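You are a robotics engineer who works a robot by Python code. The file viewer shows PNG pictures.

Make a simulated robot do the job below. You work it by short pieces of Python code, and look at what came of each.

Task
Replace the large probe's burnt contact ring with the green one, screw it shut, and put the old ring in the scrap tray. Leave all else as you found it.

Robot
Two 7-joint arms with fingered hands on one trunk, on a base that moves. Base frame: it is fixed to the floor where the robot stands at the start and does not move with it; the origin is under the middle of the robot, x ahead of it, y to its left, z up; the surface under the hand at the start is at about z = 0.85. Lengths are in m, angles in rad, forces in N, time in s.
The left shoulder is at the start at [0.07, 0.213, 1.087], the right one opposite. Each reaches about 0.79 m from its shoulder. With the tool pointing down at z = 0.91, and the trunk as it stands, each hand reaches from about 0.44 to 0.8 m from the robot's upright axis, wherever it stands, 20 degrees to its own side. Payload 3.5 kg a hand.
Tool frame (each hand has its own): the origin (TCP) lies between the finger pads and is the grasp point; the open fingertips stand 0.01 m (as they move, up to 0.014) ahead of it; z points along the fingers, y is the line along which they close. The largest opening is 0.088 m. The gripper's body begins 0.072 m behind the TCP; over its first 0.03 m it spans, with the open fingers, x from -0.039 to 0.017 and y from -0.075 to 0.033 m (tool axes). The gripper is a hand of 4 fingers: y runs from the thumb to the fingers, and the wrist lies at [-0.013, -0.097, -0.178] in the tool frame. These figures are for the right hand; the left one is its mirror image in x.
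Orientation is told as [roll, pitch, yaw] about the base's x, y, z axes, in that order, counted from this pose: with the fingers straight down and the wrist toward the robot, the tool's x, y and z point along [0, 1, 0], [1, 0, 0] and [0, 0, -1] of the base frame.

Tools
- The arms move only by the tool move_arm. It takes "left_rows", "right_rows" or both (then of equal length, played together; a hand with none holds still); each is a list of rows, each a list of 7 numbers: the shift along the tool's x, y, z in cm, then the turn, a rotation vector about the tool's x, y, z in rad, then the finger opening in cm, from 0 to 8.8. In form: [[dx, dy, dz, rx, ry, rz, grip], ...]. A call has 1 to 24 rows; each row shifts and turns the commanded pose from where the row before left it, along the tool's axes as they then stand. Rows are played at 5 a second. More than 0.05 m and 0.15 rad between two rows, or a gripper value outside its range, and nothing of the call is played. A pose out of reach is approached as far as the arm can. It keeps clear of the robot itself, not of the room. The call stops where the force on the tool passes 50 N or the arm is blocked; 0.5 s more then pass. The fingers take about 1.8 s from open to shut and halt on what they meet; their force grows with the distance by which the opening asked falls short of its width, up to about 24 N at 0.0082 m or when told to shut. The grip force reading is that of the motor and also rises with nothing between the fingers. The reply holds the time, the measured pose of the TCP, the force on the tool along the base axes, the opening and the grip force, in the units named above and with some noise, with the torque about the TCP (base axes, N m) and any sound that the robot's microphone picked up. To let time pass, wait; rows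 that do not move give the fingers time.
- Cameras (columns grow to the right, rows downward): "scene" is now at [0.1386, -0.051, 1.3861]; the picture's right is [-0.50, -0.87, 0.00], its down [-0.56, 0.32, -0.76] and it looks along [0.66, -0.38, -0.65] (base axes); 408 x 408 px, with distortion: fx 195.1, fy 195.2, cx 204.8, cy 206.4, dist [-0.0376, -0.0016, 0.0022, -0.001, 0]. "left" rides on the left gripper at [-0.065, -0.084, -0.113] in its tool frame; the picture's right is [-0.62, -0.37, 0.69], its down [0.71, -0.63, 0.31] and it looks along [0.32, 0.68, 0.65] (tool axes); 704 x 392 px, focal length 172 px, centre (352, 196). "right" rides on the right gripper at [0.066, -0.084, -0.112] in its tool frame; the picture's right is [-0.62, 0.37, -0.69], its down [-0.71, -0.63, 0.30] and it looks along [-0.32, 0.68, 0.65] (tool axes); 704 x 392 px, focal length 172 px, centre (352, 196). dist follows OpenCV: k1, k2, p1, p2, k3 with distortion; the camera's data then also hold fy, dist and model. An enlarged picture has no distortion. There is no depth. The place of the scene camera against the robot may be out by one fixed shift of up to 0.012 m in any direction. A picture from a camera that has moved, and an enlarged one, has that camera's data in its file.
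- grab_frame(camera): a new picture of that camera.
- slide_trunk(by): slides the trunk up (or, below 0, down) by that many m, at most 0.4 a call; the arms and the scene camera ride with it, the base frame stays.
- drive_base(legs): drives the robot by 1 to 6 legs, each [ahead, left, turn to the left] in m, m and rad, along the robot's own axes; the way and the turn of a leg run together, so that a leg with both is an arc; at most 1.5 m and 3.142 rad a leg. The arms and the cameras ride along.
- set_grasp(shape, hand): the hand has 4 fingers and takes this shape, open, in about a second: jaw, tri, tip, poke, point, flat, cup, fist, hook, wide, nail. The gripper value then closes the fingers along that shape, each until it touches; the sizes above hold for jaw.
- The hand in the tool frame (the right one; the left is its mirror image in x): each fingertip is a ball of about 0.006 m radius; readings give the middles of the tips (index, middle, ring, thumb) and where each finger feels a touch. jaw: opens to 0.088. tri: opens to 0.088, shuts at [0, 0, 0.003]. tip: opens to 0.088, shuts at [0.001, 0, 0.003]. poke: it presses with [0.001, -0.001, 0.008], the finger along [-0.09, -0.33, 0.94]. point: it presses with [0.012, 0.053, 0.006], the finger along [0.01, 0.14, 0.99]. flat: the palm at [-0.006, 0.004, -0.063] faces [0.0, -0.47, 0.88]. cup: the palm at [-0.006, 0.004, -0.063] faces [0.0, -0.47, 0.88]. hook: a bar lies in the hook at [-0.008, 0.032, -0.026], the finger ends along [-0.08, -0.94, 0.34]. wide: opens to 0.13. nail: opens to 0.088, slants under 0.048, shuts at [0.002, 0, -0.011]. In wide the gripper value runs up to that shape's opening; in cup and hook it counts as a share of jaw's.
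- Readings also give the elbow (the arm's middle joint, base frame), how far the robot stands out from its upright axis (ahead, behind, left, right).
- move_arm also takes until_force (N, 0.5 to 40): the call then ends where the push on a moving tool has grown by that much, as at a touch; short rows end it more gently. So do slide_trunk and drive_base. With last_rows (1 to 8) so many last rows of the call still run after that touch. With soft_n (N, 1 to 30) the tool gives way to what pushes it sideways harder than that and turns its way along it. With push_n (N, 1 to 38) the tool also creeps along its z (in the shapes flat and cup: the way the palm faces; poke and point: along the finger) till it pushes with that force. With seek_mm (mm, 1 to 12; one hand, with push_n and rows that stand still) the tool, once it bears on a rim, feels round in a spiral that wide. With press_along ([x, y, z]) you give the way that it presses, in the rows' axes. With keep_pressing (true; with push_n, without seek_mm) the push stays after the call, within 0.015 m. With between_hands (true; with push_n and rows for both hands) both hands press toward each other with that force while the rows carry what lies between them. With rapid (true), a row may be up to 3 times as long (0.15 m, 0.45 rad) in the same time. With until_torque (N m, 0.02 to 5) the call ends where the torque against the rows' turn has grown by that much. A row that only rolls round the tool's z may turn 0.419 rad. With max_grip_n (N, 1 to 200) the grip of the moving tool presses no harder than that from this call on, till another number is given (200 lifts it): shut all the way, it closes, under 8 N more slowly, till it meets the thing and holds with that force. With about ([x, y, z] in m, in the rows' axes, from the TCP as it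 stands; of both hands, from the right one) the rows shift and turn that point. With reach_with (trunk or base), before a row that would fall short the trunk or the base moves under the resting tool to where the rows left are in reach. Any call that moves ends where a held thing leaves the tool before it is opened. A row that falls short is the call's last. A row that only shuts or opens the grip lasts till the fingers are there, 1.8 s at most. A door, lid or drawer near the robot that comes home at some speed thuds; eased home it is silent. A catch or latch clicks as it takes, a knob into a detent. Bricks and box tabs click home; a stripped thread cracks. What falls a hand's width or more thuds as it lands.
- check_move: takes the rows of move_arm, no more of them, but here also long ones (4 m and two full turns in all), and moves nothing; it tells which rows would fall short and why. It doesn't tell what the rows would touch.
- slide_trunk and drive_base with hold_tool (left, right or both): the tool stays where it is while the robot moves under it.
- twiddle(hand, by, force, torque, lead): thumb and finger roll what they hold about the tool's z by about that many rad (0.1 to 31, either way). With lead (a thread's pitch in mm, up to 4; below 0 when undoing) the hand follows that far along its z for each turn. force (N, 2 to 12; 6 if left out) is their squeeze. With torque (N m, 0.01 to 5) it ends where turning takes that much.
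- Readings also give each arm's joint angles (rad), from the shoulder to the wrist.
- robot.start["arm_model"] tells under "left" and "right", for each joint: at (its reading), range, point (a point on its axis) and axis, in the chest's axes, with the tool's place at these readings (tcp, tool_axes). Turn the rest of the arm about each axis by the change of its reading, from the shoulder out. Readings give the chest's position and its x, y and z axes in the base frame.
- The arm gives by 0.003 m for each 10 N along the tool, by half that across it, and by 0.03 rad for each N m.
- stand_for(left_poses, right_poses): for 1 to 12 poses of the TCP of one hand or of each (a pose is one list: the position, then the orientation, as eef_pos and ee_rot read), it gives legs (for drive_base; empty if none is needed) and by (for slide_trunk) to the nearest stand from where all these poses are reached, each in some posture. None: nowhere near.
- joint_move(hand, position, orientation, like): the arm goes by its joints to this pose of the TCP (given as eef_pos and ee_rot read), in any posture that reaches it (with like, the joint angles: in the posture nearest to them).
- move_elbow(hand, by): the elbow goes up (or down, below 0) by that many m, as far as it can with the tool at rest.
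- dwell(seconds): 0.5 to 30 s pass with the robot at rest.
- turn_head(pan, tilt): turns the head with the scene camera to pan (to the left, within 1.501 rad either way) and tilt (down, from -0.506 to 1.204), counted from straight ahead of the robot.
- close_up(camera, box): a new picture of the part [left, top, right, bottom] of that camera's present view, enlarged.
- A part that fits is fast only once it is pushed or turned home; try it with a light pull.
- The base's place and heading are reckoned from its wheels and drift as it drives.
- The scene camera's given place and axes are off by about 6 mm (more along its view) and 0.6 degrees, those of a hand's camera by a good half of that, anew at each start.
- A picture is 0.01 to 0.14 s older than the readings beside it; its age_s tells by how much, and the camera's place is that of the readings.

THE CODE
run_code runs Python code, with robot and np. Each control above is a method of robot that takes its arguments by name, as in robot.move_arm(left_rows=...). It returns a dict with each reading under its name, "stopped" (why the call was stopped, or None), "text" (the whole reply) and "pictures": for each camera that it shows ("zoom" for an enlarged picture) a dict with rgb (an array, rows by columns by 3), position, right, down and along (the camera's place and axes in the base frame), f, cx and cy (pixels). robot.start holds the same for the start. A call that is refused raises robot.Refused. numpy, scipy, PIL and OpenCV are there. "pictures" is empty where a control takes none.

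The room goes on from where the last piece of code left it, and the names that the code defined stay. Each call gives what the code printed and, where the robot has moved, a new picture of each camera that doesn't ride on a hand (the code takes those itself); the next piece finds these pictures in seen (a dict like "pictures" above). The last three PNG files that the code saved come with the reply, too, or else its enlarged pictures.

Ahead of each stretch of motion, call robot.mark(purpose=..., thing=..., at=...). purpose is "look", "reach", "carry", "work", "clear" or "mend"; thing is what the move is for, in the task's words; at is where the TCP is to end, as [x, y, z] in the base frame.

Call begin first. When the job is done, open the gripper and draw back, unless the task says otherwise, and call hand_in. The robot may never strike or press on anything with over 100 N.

Request:
begin()

```text
The code runs in /workdir/runs/start0.
time: 0.0
left_eef_pos: [0.5111, -0.0362, 1.1315]
left_ee_rot: [0.002, 0.003, -0.001]
left_force: [0.3, -0.2, 0.5]
left_ft_torque: [-0.01, 0.01, -0.01]
left_grip_width: 0.0878
left_finger_force: 0.0
left_shape: jaw
left_fingertips: [[-0.0053, 0.0491, 0.0021], [0.0088, 0.05, 0.0034], [0.0231, 0.0505, -0.0004], [0.0007, -0.0492, 0.0012]]
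left_joint angles: [2.644, -0.094, 1.037, 1.347, 1.094, -0.538, -0.115]
left_elbow: [0.2205, 0.1586, 1.3376]
right_eef_pos: [0.3802, -0.4133, 1.1383]
right_ee_rot: [0.003, 0.0, 0.0]
right_force: [0.7, -0.2, -0.5]
right_ft_torque: [0.0, 0.0, 0.03]
right_grip_width: 0.0879
right_finger_force: 0.0
right_shape: jaw
right_fingertips: [[0.0056, 0.049, 0.0019], [-0.0093, 0.0502, 0.0037], [-0.0226, 0.0493, -0.0001], [0.0004, -0.05, 0.0012]]
right_joint angles: [2.883, -0.122, -1.271, 1.869, -1.164, -0.569, -0.194]
right_elbow: [0.155, -0.2053, 1.3716]
trunk travel left (down, up): [-0.65, 0.19]
robot x, y, heading: [-0.0002, -0.0006, -0.004]
stands out: [0.575, 0.265, 0.271, 0.469]
chest position: [0.003, -0.0005, 1.0866]
chest axes: [[1.0, 0.0, -0.0024], [0.0, 1.0, 0.0012], [0.0024, -0.0012, 1.0]]
head pan, tilt: [-0.524, 0.702]
at 0 s; pictures: scene
```

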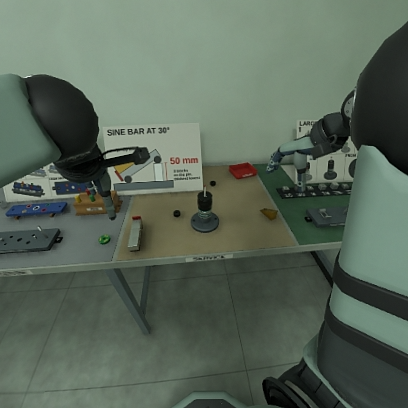

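```python
print(robot.start.keys())
from PIL import Image
def save(p,name):
    Image.fromarray(np.asarray(p['rgb']).astype(np.uint8)).save(name)
for i,b in enumerate([[150,150,290,290],[270,100,380,260],[0,150,160,280]]):
    r=robot.close_up(camera='scene',box=b)
    p=r['pictures']['zoom']
    print({k:v for k,v in p.items() if k!='rgb'},p['rgb'].shape)
    save(p,f'z{i}.png')
```

```text
dict_keys(['stopped', 'text', 'time', 'left_eef_pos', 'left_ee_rot', 'left_force', 'left_ft_torque', 'left_grip_width', 'left_finger_force', 'left_shape', 'left_fingertips', 'left_joint angles', 'left_elbow', 'right_eef_pos', 'right_ee_rot', 'right_force', 'right_ft_torque', 'right_grip_width', 'right_finger_force', 'right_shape', 'right_fingertips', 'right_joint angles', 'right_elbow', 'trunk travel left (down, up)', 'robot x, y, heading', 'stands out', 'chest position', 'chest axes', 'head pan, tilt', 'pictures', 'arm_model'])
{'position': array([ 0.1386, -0.051 ,  1.3861]), 'right': array([-5.00e-01, -8.66e-01,  1.00e-04]), 'down': array([-0.5602,  0.3233, -0.7626]), 'along': array([ 0.6604, -0.3814, -0.6469]), 'f': 561.7, 'cx': 158.9, 'cy': 164.5, 'age_s': 0.054} (408, 408, 3)
{'position': array([ 0.1386, -0.051 ,  1.3861]), 'right': array([-5.00e-01, -8.66e-01,  1.00e-04]), 'down': array([-0.5602,  0.3233, -0.7626]), 'along': array([ 0.6604, -0.3814, -0.6469]), 'f': 473.3, 'cx': -100.6, 'cy': 273.7, 'age_s': 0.054} (408, 408, 3)
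{'position': array([ 0.1386, -0.051 ,  1.3861]), 'right': array([-5.00e-01, -8.66e-01,  1.00e-04]), 'down': array([-0.5602,  0.3233, -0.7626]), 'along': array([ 0.6604, -0.3814, -0.6469]), 'f': 466.3, 'cx': 515.2, 'cy': 183.8, 'age_s': 0.054} (408, 408, 3)
at 0 s; pictures: z0.png, z1.png, z2.png
```

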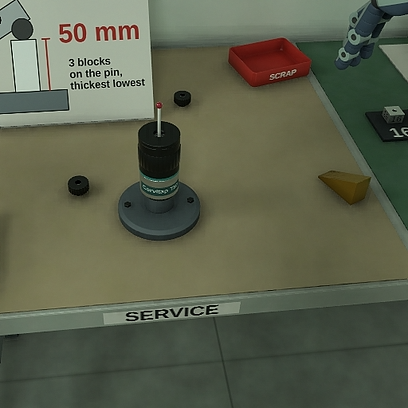

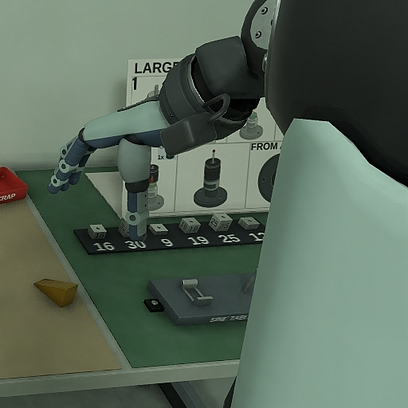

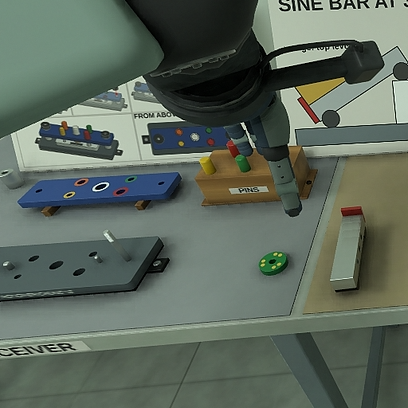

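```python
for c in ['left','right']:
    r=robot.grab_frame(camera=c)
    p=r['pictures'][c]
    print({k:v for k,v in p.items() if k!='rgb'},p['rgb'].shape)
    save(p,f'{c}.png')
r=robot.close_up(camera='scene',box=[175,175,235,240]);save(r['pictures']['zoom'],'z0.png')
```

```text
{'position': array([ 0.4269, -0.101 ,  1.244 ]), 'right': array([-0.3691, -0.6195, -0.6928]), 'down': array([-0.6297,  0.7149, -0.3039]), 'along': array([ 0.6836,  0.324 , -0.6541]), 'f': 172.0, 'cx': 352.0, 'cy': 196.0, 'age_s': 0.034} (392, 704, 3)
{'position': array([ 0.2976, -0.3489,  1.2505]), 'right': array([ 0.3696, -0.6207,  0.6914]), 'down': array([-0.6299, -0.7144, -0.3046]), 'along': array([ 0.6831, -0.323 , -0.6551]), 'f': 172.0, 'cx': 352.0, 'cy': 196.0, 'age_s': 0.041} (392, 704, 3)
at 0 s; pictures: left.png, right.png, z0.png
```

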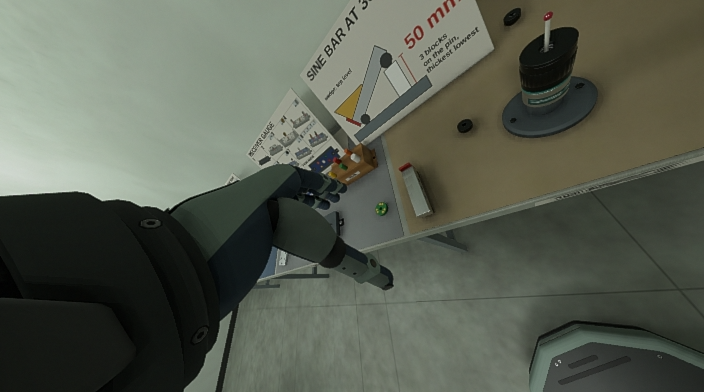

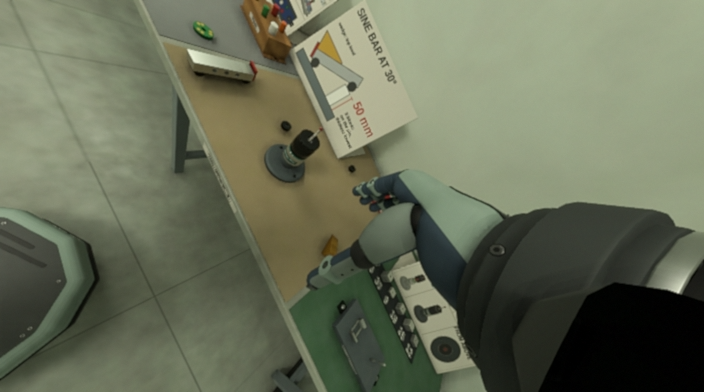

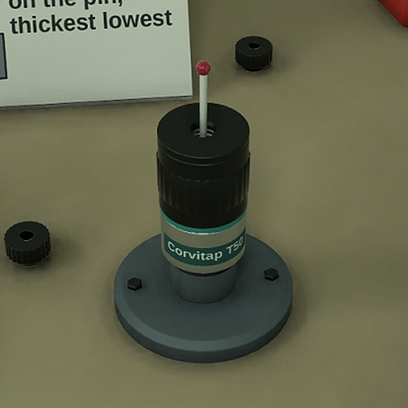

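```python
r=robot.close_up(camera='right',box=[370,250,480,380]);p=r['pictures']['zoom'];print(p['rgb'].shape)
Image.fromarray(p['rgb']).rotate(90,expand=True).save('z0.png')
r=robot.close_up(camera='scene',box=[290,115,365,190]);save(r['pictures']['zoom'],'z1.png')
r=robot.close_up(camera='left',box=[490,0,610,145]);save(r['pictures']['zoom'],'z2.png')
```

```text
(392, 704, 3)
at 0 s; pictures: z0.png, z1.png, z2.png
```

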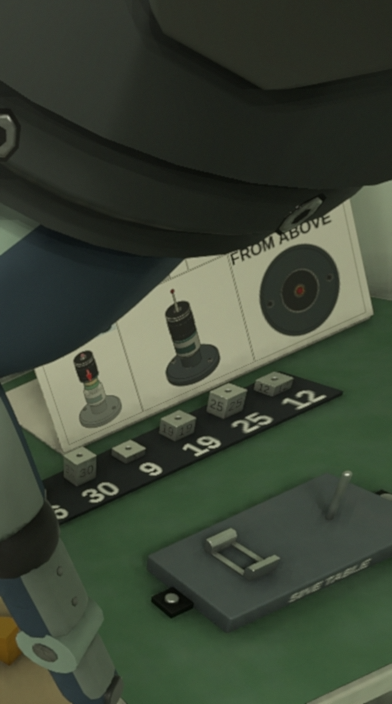

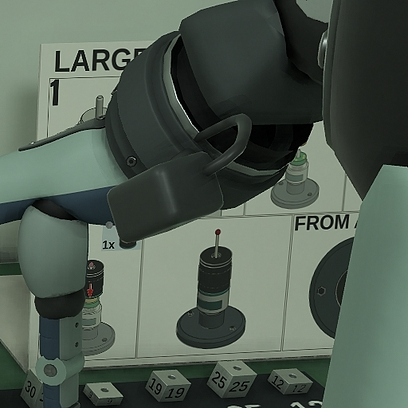

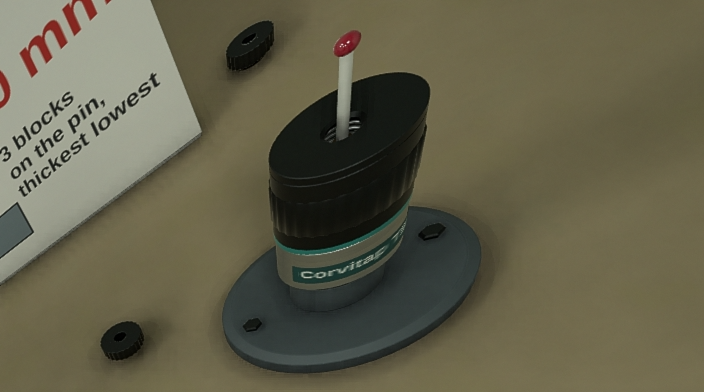

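```python
import cv2
def ray(p,u,v):
    if 'dist' in p and p['dist'] is not None:
        K=np.array([[p['f'],0,p['cx']],[0,p.get('fy',p['f']),p['cy']],[0,0,1]])
        x,y=cv2.undistortPoints(np.array([[[u,v]]],float),K,np.array(p['dist'],float))[0,0]
    else:
        x=(u-p['cx'])/p['f'];y=(v-p['cy'])/p.get('fy',p['f'])
    d=np.array(p['along'])+x*np.array(p['right'])+y*np.array(p['down'])
    return np.array(p['position']),d/np.linalg.norm(d)
def onz(p,u,v,z):
    o,d=ray(p,u,v);return o+d*(z-o[2])/d[2]
def tri(*obs):
    A=np.zeros((3,3));b=np.zeros(3);R=[ray(*o) for o in obs]
    for o,d in R:
        M=np.eye(3)-np.outer(d,d);A+=M;b+=M@o
    X=np.linalg.solve(A,b)
    return X,[round(float(np.linalg.norm(np.cross(X-o,d))),4) for o,d in R]
def proj(p,X):
    v=np.array(X)-p['position'];z=v@p['along']
    return np.array([p['cx']+p['f']*(v@p['right'])/z,p['cy']+p.get('fy',p['f'])*(v@p['down'])/z])
def zoom(cam,box,name=None):
    p=robot.close_up(camera=cam,box=[float(x) for x in box])['pictures']['zoom']
    if name: save(p,name)
    return p
np.set_printoptions(precision=4,suppress=True)
S0=zoom('scene',[175,175,235,240],'z0.png')
L0=zoom('left',[490,0,610,145],'z1.png')
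R0=zoom('right',[255,110,335,190],'z2.png')
```

```text
at 0 s; pictures: z0.png, z1.png, z2.png
```

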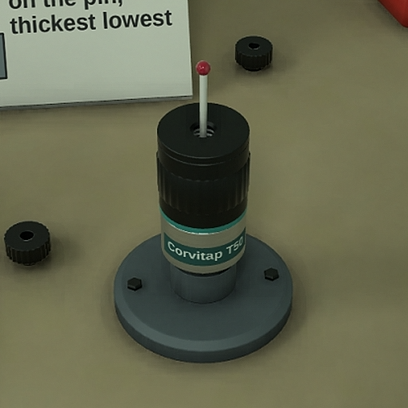

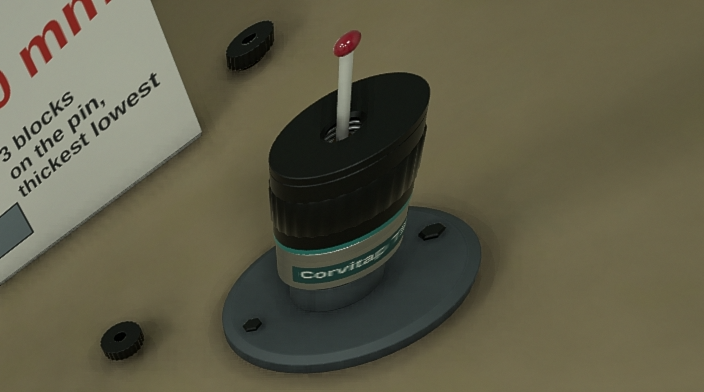

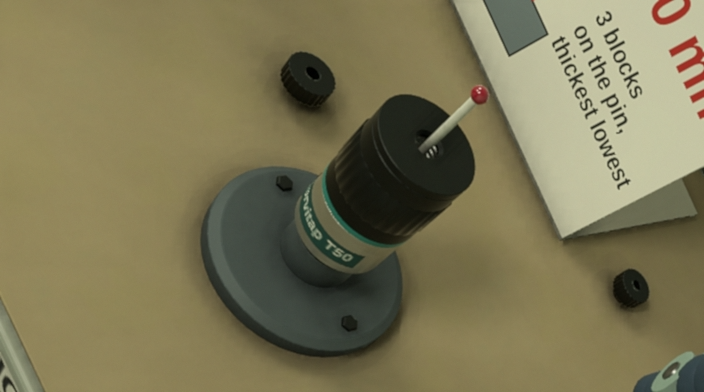

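```python
print('ball',tri((S0,203.5,68),(L0,347.5,43),(R0,479.5,94.5)))
print('ballLR',tri((L0,347.5,43),(R0,479.5,94.5)))
print('cap top',tri((S0,203.5,130),(L0,343,127),(R0,428,144)))
print('boltL',tri((S0,134.5,283),(L0,252.5,324),(R0,284.5,182)))
print('boltR',tri((S0,271.5,273),(L0,432,230),(R0,350,322)))
print('nut1',tri((S0,27,235),(L0,121,335),(R0,313,73)))
print('nut2',tri((S0,254,46),(L0,249,38),(R0,635,285)))
S1=zoom('scene',[85,205,155,265],'z0.png')
L1=zoom('left',[355,180,410,230],'z1.png')
R1=zoom('right',[180,10,230,55],'z2.png')
```

```text
ball (array([ 0.6096, -0.3255,  1.0153]), [0.0017, 0.0042, 0.0036])
ballLR (array([ 0.6088, -0.3262,  1.016 ]), [0.0038, 0.0038])
cap top (array([ 0.6095, -0.3255,  0.974 ]), [0.0018, 0.0041, 0.0033])
boltL (array([ 0.6277, -0.287 ,  0.858 ]), [0.0018, 0.0035, 0.0027])
boltR (array([ 0.5917, -0.364 ,  0.8603]), [0.002, 0.0039, 0.0025])
nut1 (array([ 0.6999, -0.2469,  0.8596]), [0.0018, 0.0042, 0.0034])
nut2 (array([ 0.81  , -0.4859,  0.864 ]), [0.0017, 0.0064, 0.0049])
at 0 s; pictures: z0.png, z1.png, z2.png
```

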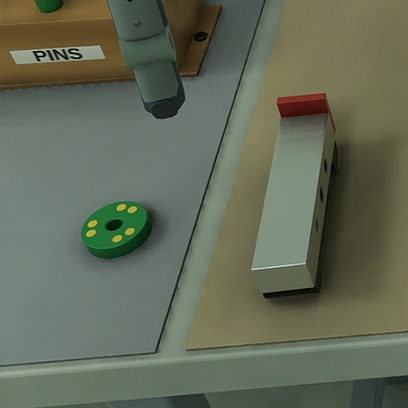

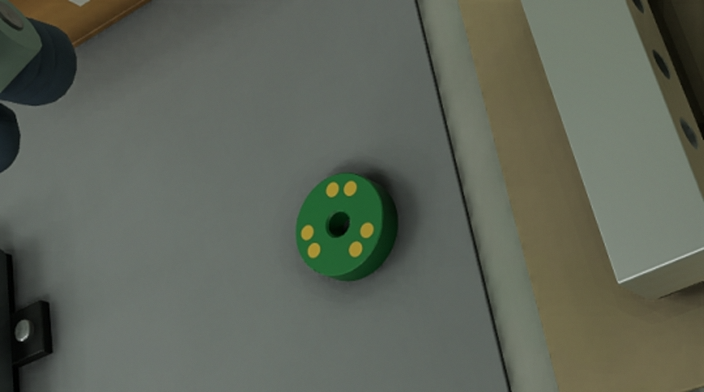

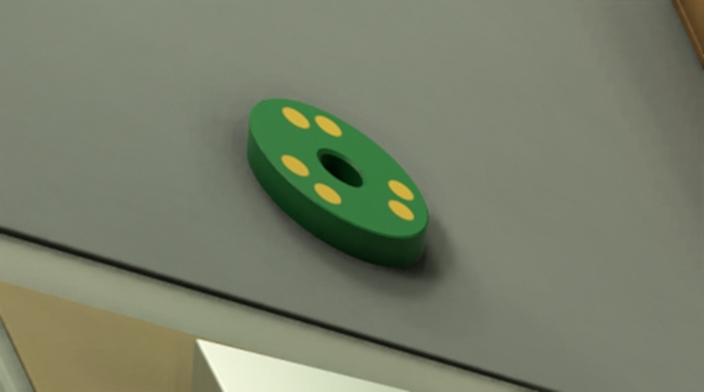

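```python
X,e=tri((S1,114,225),(L1,338,224),(R1,340,167));print('ring top',X,e)
for p,pts in [(L1,[(296,228),(382,218),(343,173),(333,276)]),(R1,[(251,104),(427,226),(378,135),(300,198)]),(S1,[(81,233),(148,216)])]:
    c=onz(p,*({id(L1):(338,224),id(R1):(340,167),id(S1):(114,225)}[id(p)]),X[2])
    print(c,[round(float(np.linalg.norm(onz(p,*q,X[2])-c)),4) for q in pts])
# cap size
c=onz(S0,203.5,130,0.974)
print([round(float(np.linalg.norm(onz(S0,*q,0.974)-c)),4) for q in [(158,131),(249,130),(203,103),(204,158),(189,128),(218,128)]])
c=onz(S0,203.5,68,1.0153)
print([round(float(np.linalg.norm(onz(S0,*q,1.0153)-c)),4) for q in [(196,68),(211,68)]])
S2=zoom('scene',[215,145,285,200],'z0.png')
print(robot.start['arm_model'])
```

```text
ring top [0.7143 0.0356 0.8459] [0.0013, 0.0017, 0.0028]
[0.7164 0.0362 0.8459] [0.0195, 0.0193, 0.0199, 0.0198]
[0.7104 0.0343 0.8459] [0.0193, 0.0197, 0.0227, 0.0218]
[0.716  0.0352 0.8459] [0.0192, 0.02]
[0.0254, 0.0254, 0.0256, 0.0251, 0.0083, 0.0083]
[0.004, 0.004]
{'left': {'at': [2.64417, -0.09372, 1.03585, 1.34722, 1.09432, -0.53704, -0.11467], 'range': [[-1.15192, 2.96706], [-0.40143, 2.56563], [-2.56563, 2.56563], [0.03491, 2.51327], [-1.46608, 1.46608], [-2.00713, 2.00713], [-3.00197, 3.00197]], 'point': [[0.0674, 0.1467, 0.0001], [0.0674, 0.2142, 0.0001], [0.1093, 0.206, 0.0776], [0.2189, 0.1621, 0.2496], [0.3415, -0.0247, 0.2519], [0.4083, -0.0205, 0.2247], [0.4416, -0.0206, 0.1809]], 'axis': [[0.0, -1.0, 0.0012], [-0.88, 0.0006, 0.475], [-0.4729, 0.0926, -0.8762], [0.7797, 0.5071, -0.3673], [0.3702, 0.0997, 0.9236], [0.091, -0.9933, 0.0707], [-0.6049, 0.0013, 0.7963]], 'slides': [False, False, False, False, False, False, False], 'tcp': [0.5059, -0.0334, 0.0472], 'tool_axes': [[0.0002, 1.0, -0.0015], [1.0, -0.0002, 0.0038], [0.0038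, -0.0015, -1.0]]}, 'right': {'at': [2.88346, -0.12287, -1.27112, 1.86977, -1.16379, -0.56863, -0.19408], 'range': [[-1.15192, 2.96706], [-0.40143, 2.56563], [-2.56563, 2.56563], [0.03491, 2.51327], [-1.46608, 1.46608], [-2.00713, 2.00713], [-3.00197, 3.00197]], 'point': [[0.0674, -0.1441, 0.0005], [0.0674, -0.2115, 0.0006], [0.0897, -0.2006, 0.0856], [0.1507, -0.2025, 0.285], [0.2106, -0.416, 0.2576], [0.2779, -0.4236, 0.2322], [0.3112, -0.4236, 0.1884]], 'axis': [[0.0, -1.0, 0.0012], [0.9675, -0.0003, -0.253], [0.2511, 0.1237, 0.96], [0.9152, 0.2927, -0.2771], [-0.3328, 0.1612, -0.9291], [-0.1536, -0.9814, -0.1152], [0.6048, -0.0011, -0.7964]], 'slides': [False, False, False, False, False, False, False], 'tcp': [0.3755, -0.4112, 0.0547], 'tool_axes': [[0.0, 1.0, -0.0015], [1.0, 0.0, 0.0037], [0.0037, -0.0015, -1.0]]}}
at 0 s; pictures: z0.png
```

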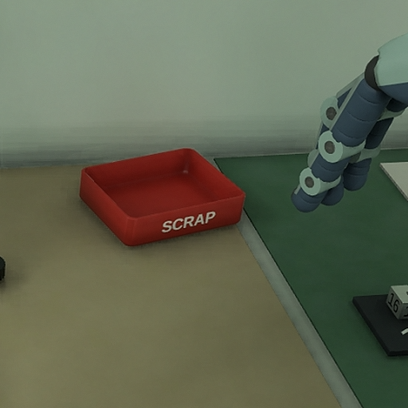

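```python
Sf=robot.grab_frame(camera='scene')['pictures']['scene']
print({k:v for k,v in Sf.items() if k!='rgb'})
print('tray',[onz(S2,*q,0.875) for q in [(81,168),(191,149),(245,194),(131,218)]], onz(S2,130,246,0.85))
for q in [(0,270),(113,262),(205,254),(300,246),(340,243),(203,166),(256,165),(106,195),(202,189),(296,186),(350,184),(269,214),(135,218),(135,252)]:
    print(q,onz(Sf,*q,0.85))
Image.fromarray(Sf['rgb']).resize((1224,1224),Image.LANCZOS).save('z0.png')
```

```text
{'position': array([ 0.1386, -0.051 ,  1.3861]), 'right': array([-0.5   , -0.866 ,  0.0001]), 'down': array([-0.5602,  0.3233, -0.7626]), 'along': array([ 0.6604, -0.3814, -0.6469]), 'f': 195.1, 'cx': 204.8, 'cy': 206.4, 'fy': 195.2, 'dist': array([-0.0376, -0.0016,  0.0022, -0.001 ,  0.    ]), 'model': 'radial', 'age_s': 0.054}
tray [array([ 0.8869, -0.634 ,  0.875 ]), array([ 0.8647, -0.7472,  0.875 ]), array([ 0.7736, -0.7341,  0.875 ]), array([ 0.7917, -0.6197,  0.875 ])] [ 0.7861 -0.6177  0.85  ]
(0, 270) [0.743  0.3533 0.85  ]
(113, 262) [0.595  0.0248 0.85  ]
(205, 254) [ 0.4753 -0.2463  0.85  ]
(300, 246) [ 0.3383 -0.547   0.85  ]
(340, 243) [ 0.2736 -0.6829  0.85  ]
(203, 166) [ 0.9959 -0.5344  0.85  ]
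(256, 165) [ 0.8564 -0.8033  0.85  ]
(106, 195) [ 0.9845 -0.0138  0.85  ]
(202, 189) [ 0.8031 -0.4194  0.85  ]
(296, 186) [ 0.5967 -0.8325  0.85  ]
(350, 184) [ 0.4713 -1.0938  0.85  ]
(269, 214) [ 0.5136 -0.5702  0.85  ]
(135, 218) [ 0.7633 -0.0907  0.85  ]
(135, 252) [ 0.5988 -0.0473  0.85  ]
at 0 s; pictures: z0.png
```

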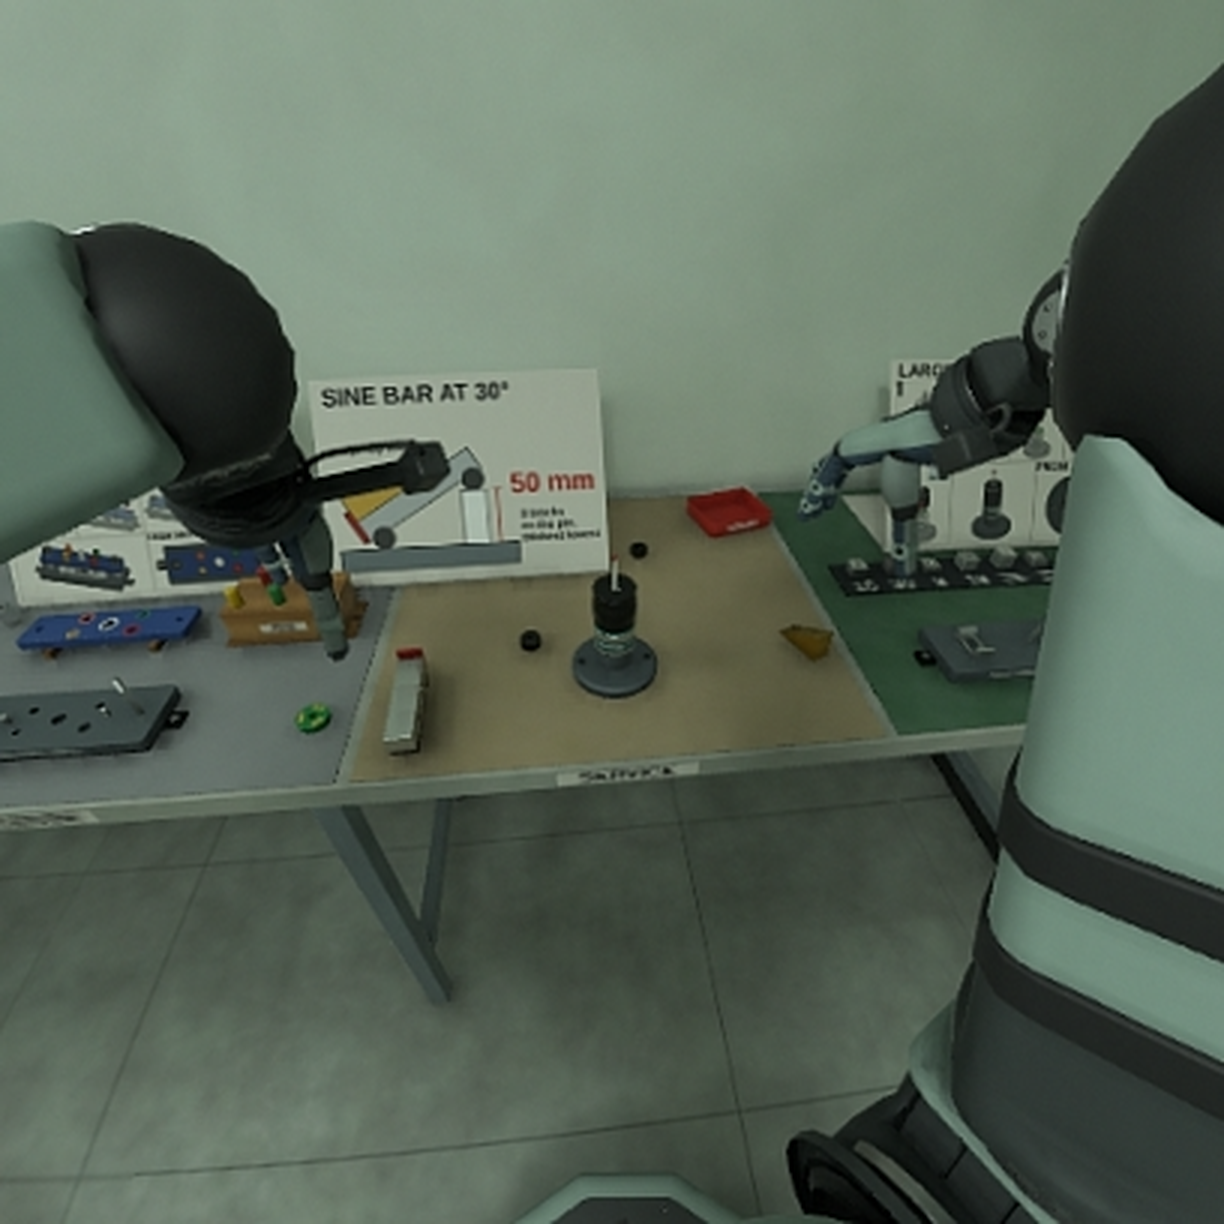

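```python
from scipy.spatial.transform import Rotation as Ro
from scipy.optimize import least_squares
R00=np.array([[0,1,0],[1,0,0],[0,0,-1.]]).T
def Rof(rpy): return Ro.from_euler('xyz',rpy).as_matrix()@R00
def rpyof(R): return Ro.from_matrix(R@R00.T).as_euler('xyz')
AM=robot.start['arm_model']
def fk(h,q):
    m=AM[h];R=np.eye(3);t=np.zeros(3);pts=[]
    for i in range(7):
        a=np.array(m['axis'][i]);a/=np.linalg.norm(a);p=np.array(m['point'][i])
        pts.append(R@p+t)
        Ri=Ro.from_rotvec(a*(q[i]-m['at'][i])).as_matrix()
        t=R@(p-Ri@p)+t;R=R@Ri
    return R@np.array(m['tcp'])+t,R@np.array(m['tool_axes']).T,np.array(pts)
def ik(h,P,R,q0=None):
    m=AM[h];rg=np.array(m['range']);q0=np.array(m['at']) if q0 is None else np.array(q0)
    def f(q):
        p,r,_=fk(h,q);return np.r_[p-P,0.2*Ro.from_matrix(r@R.T).as_rotvec(),0.001*(q-q0)]
    s=least_squares(f,np.clip(q0,rg[:,0]+.051,rg[:,1]-.051),bounds=(rg[:,0]+.05,rg[:,1]-.05),max_nfev=60)
    return s.x,np.linalg.norm(s.fun[:6])
chest=np.array([0.003,0,1.0866])
for x,y in [(0.52,0.05),(0.58,0.05),(0.58,0.0),(0.58,0.12),(0.64,0.05)]:
    out=[]
    for sgn in (1,-1):
        q=None;last=None
        for yaw in np.arange(0,3.2,0.2)*sgn:
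            q,e=ik('left',np.array([x,y,0.965])-chest,Rof([0,0,yaw]),q)
            if e>0.002:break
            last=yaw
        out.append(last)
    print(x,y,out)
print(robot.stand_for.__doc__)
print(robot.check_move(right_rows=[[8.8,23,17,0,0,0,8.8],[0,0,0,0,0,1.0,8.8],[0,0,0,0,0,0.5,8.8],[0,0,0,0,0,-2.5,8.8],[0,0,0,0,0,-0.5,8.8],[0,0,0,0,0,-0.5,8.8]])['text'])
```

```text
0.52 0.05 [np.float64(1.0), np.float64(-3.0)]
0.58 0.05 [np.float64(0.8), np.float64(-2.2)]
0.58 0.0 [np.float64(0.6000000000000001), np.float64(-2.0)]
0.58 0.12 [np.float64(1.2000000000000002), np.float64(-2.4000000000000004)]
0.64 0.05 [np.float64(0.6000000000000001), np.float64(-1.6)]
None
right hand would fall short: row 5, 6 (row 5: the arm would meet the robot's body; short by 0.0 m and 0.209 rad; no clear posture reaches the last pose from here; it does with the base 0.1 m ahead and 0.0 to the left; it does with the tool turned by [-0.175, -0.489, 0.0] rad about the base axes; with reach_with the robot looks for a place from which the rows are in reach)
right fingertips at the last pose, as now bent (base frame): [[0.585, -0.282, 0.967], [0.597, -0.276, 0.966], [0.61, -0.27, 0.969], [0.63, -0.37, 0.968]]
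at 0 s; pictures: scene
```

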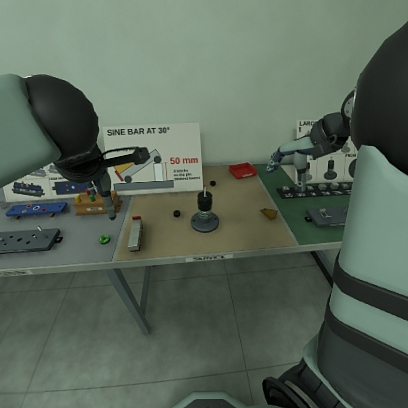

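```python
th=-0.422
V=np.array([[np.sin(th)/th,-(1-np.cos(th))/th],[(1-np.cos(th))/th,np.sin(th)/th]])
leg=np.linalg.solve(V,[0.084,-0.153]);print(leg)
Rz=lambda a:Ro.from_euler('z',a).as_matrix()
robot.mark(purpose='reach',thing='large probe',at=list(Rz(th)@np.array(robot.start['left_eef_pos'])+[0.084,-0.153,0]))
st=robot.drive_base(legs=[[float(leg[0]),float(leg[1]),th]])
print(st['text'])
```

```text
[ 0.115 -0.133]
time: 2.1
left_eef_pos: [0.533, -0.3997, 1.1299]
left_ee_rot: [0.005, 0.003, -0.431]
left_force: [-0.2, 0.0, -0.2]
left_ft_torque: [0.0, 0.02, 0.0]
left_grip_width: 0.0878
left_finger_force: 0.1
left_shape: jaw
left_fingertips: [[-0.0053, 0.0491, 0.0021], [0.0088, 0.05, 0.0034], [0.0231, 0.0505, -0.0004], [0.0007, -0.0492, 0.0012]]
left_joint angles: [2.642, -0.096, 1.035, 1.346, 1.094, -0.539, -0.115]
left_elbow: [0.3544, -0.0982, 1.3393]
right_eef_pos: [0.2575, -0.6891, 1.1362]
right_ee_rot: [0.004, 0.003, -0.429]
right_force: [0.2, 0.2, 0.8]
right_ft_torque: [0.06, 0.02, -0.01]
right_grip_width: 0.0879
right_finger_force: 0.1
right_shape: jaw
right_fingertips: [[0.0056, 0.049, 0.0019], [-0.0093, 0.0502, 0.0037], [-0.0226, 0.0493, -0.0001], [0.0004, -0.05, 0.0012]]
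right_joint angles: [2.882, -0.12, -1.271, 1.868, -1.164, -0.569, -0.192]
right_elbow: [0.1397, -0.4033, 1.3732]
trunk travel left (down, up): [-0.65, 0.19]
robot x, y, heading: [0.0808, -0.1545, -0.43]
stands out: [0.576, 0.265, 0.269, 0.471]
chest position: [0.0859, -0.1565, 1.0864]
chest axes: [[0.9087, -0.4174, -0.0032], [0.4175, 0.9087, 0.0027], [0.0018, -0.0038, 1.0]]
head pan, tilt: [-0.524, 0.702]
at 2 s; pictures: scene
```

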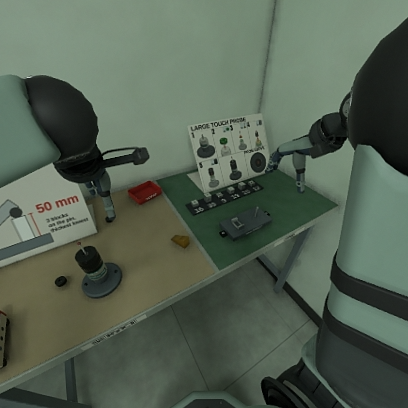

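```python
def big(p,name,s=2):
    im=Image.fromarray(p['rgb']);im.resize((int(im.width*s),int(im.height*s)),Image.LANCZOS).save(name)
big(zoom('scene',[185,110,275,200]),'z0.png',2.5)
big(zoom('scene',[186,115,236,165]),'z1.png',2)
big(zoom('scene',[222,110,272,160]),'z2.png',2)
```

```text
at 2 s; pictures: z0.png, z1.png, z2.png
```

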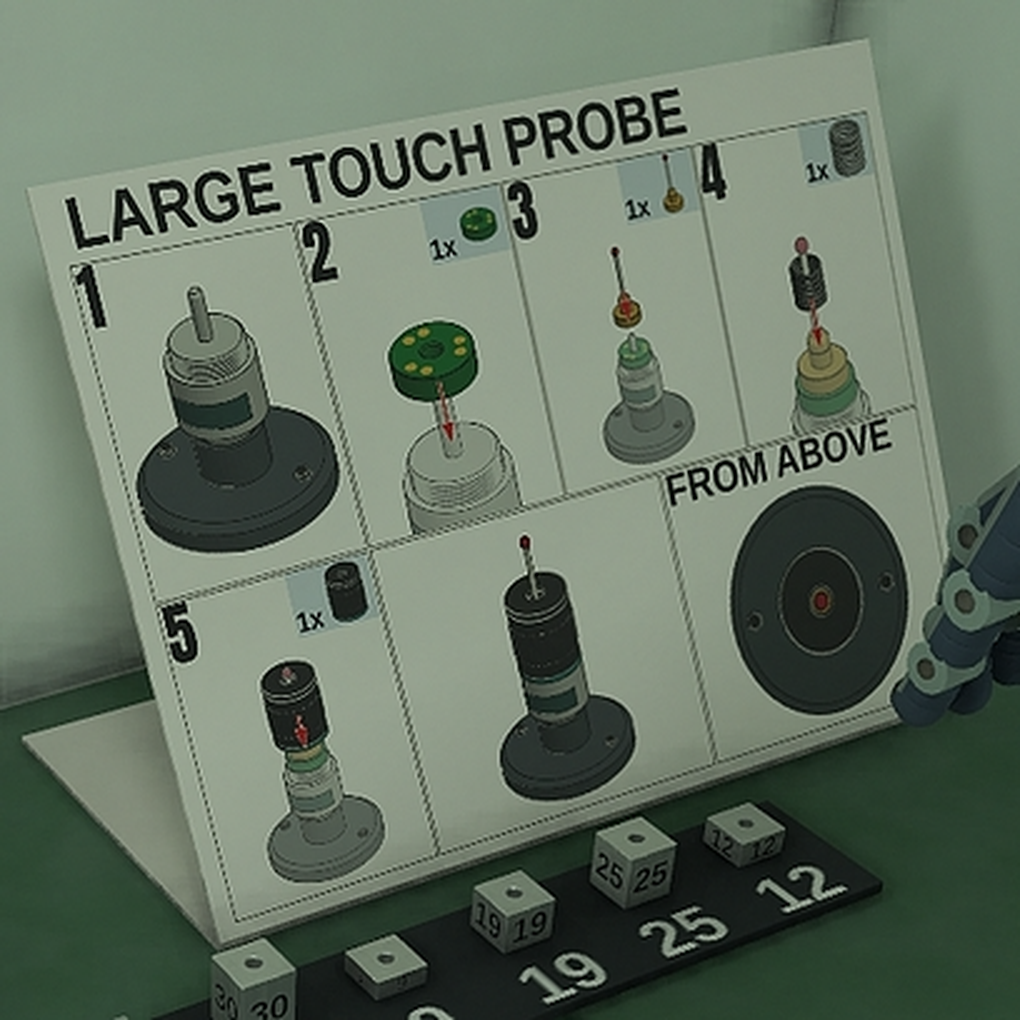

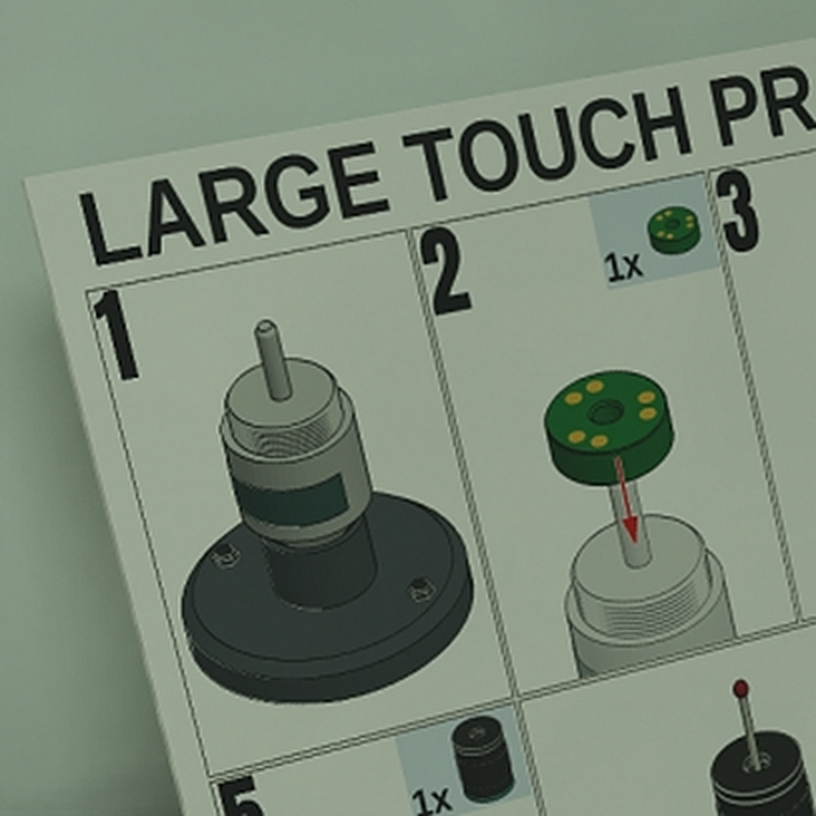

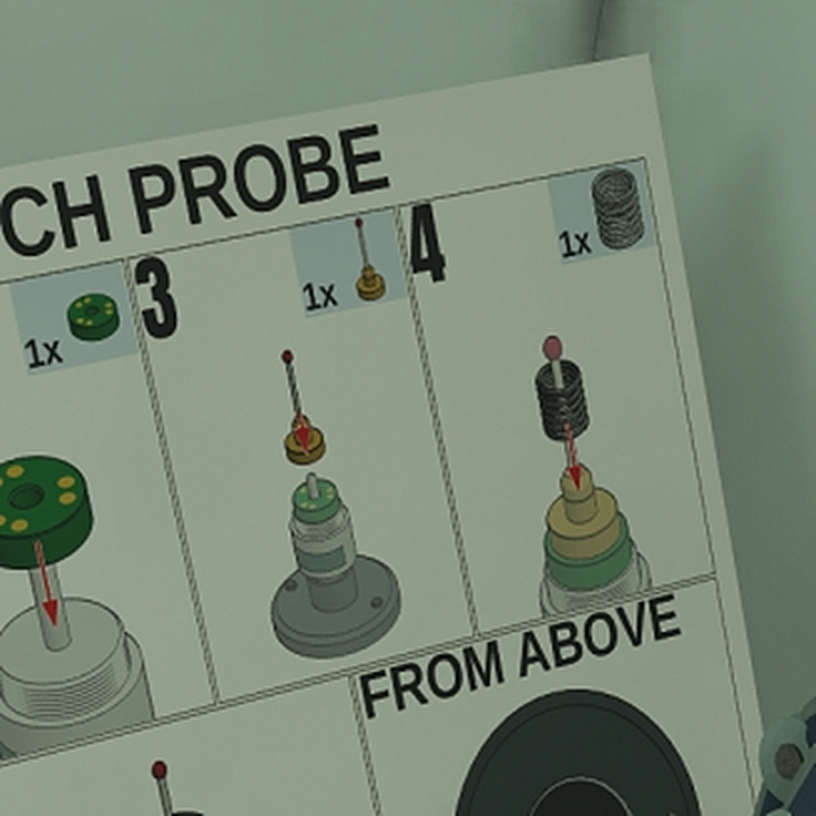

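```python
def look(cam,X,half=0.06,name=None,s=1):
    F=robot.grab_frame(camera=cam)['pictures'][cam]
    c=proj(F,X);d=(np.array(X)-F['position'])@F['along']
    H,W=F['rgb'].shape[:2]
    hh=max(half*F['f']/d,H/12);hw=hh*W/H
    if cam=='scene':
        x,y=(c-[F['cx'],F['cy']])/F['f'];r2=x*x+y*y;k=1-0.0376*r2-0.0016*r2*r2
        c=np.array([F['cx']+F['f']*x*k,F['cy']+F['f']*y*k])
    box=[max(0,c[0]-hw),max(0,c[1]-hh),min(W,c[0]+hw),min(H,c[1]+hh)]
    p=zoom(cam,box)
    if name: big(p,name,s)
    return p
S3=look('scene',[0.61,-0.3255,0.93],0.11,'z0.png',2)
L3=robot.grab_frame(camera='left')['pictures']['left'];save(L3,'z1.png')
R3=robot.grab_frame(camera='right')['pictures']['right'];save(R3,'z2.png')
st0=robot.start;st1=st
```

```text
at 2 s; pictures: z0.png, z1.png, z2.png
```

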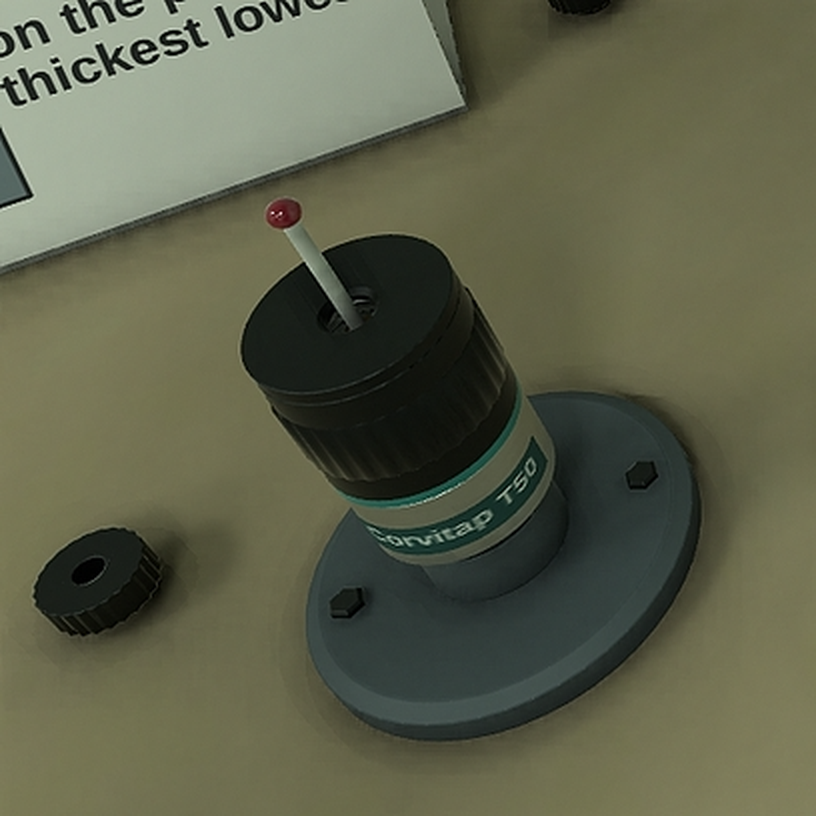

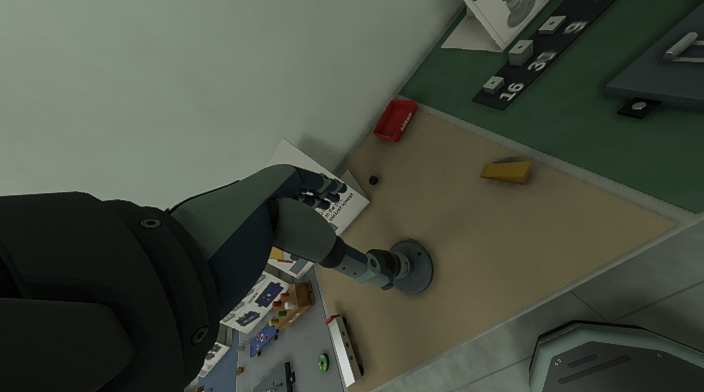

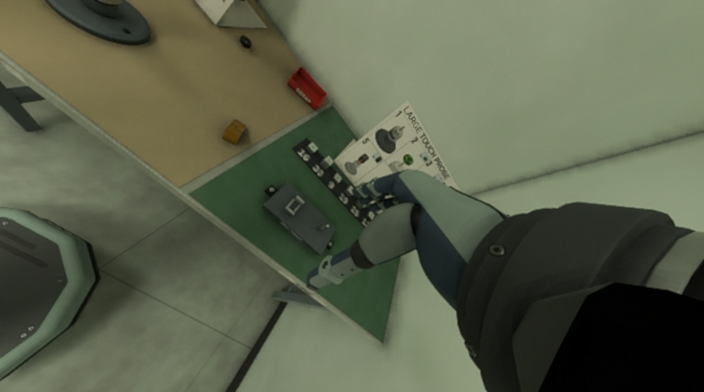

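```python
L3a=look('left',[0.61,-0.3255,0.90],0.08,'z0.png',1.5)
L3b=look('left',[0.714,0.0356,0.85],0.04,'z1.png',1)
L3c=zoom('left',[185,270,345,392]);big(L3c,'z2.png',1.5)
```

```text
at 2 s; pictures: z0.png, z1.png, z2.png
```

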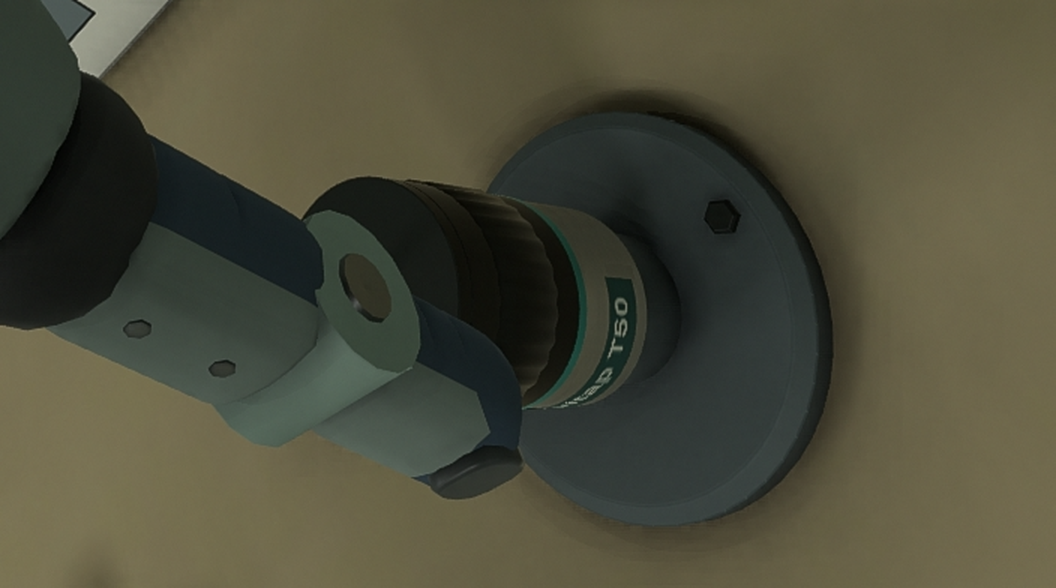

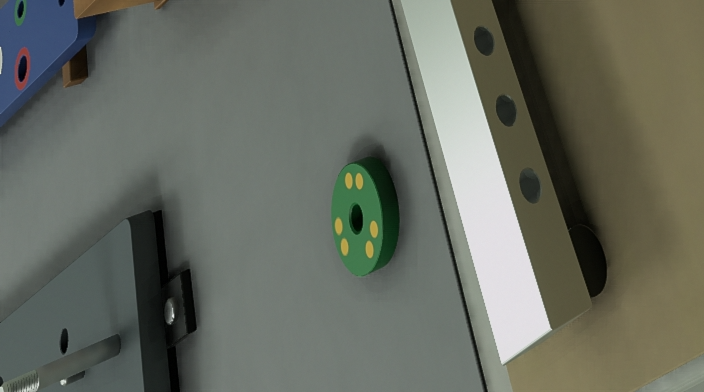

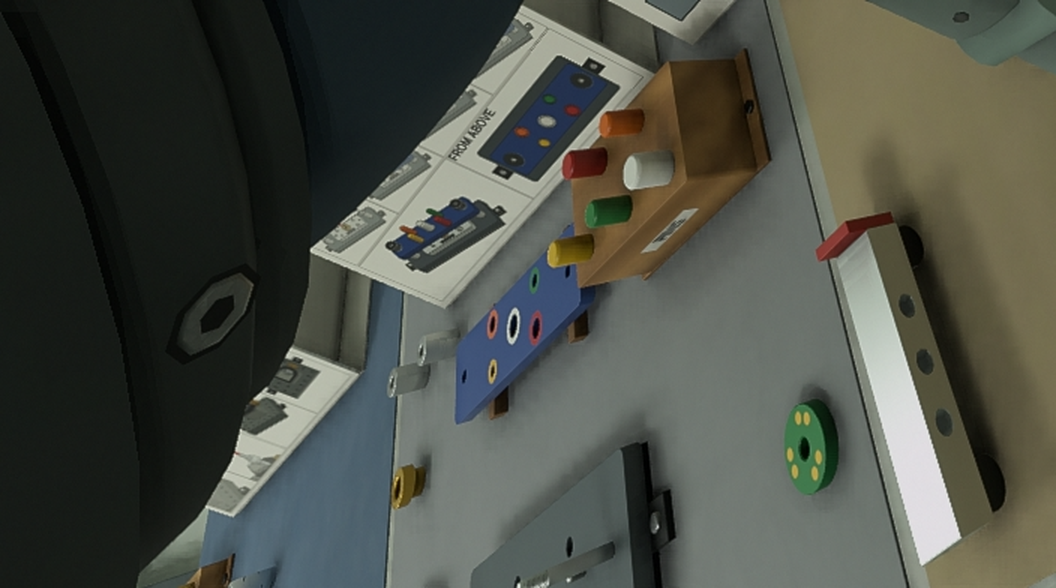

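```python
L3d=look('left',[0.82,-0.6,0.86],0.16,'z0.png',1.5)
R3d=zoom('right',[220,25,345,115]);big(R3d,'z1.png',1.5)
S3d=look('scene',[0.82,-0.6,0.86],0.14,'z2.png',2)
```

```text
at 2 s; pictures: z0.png, z1.png, z2.png
```

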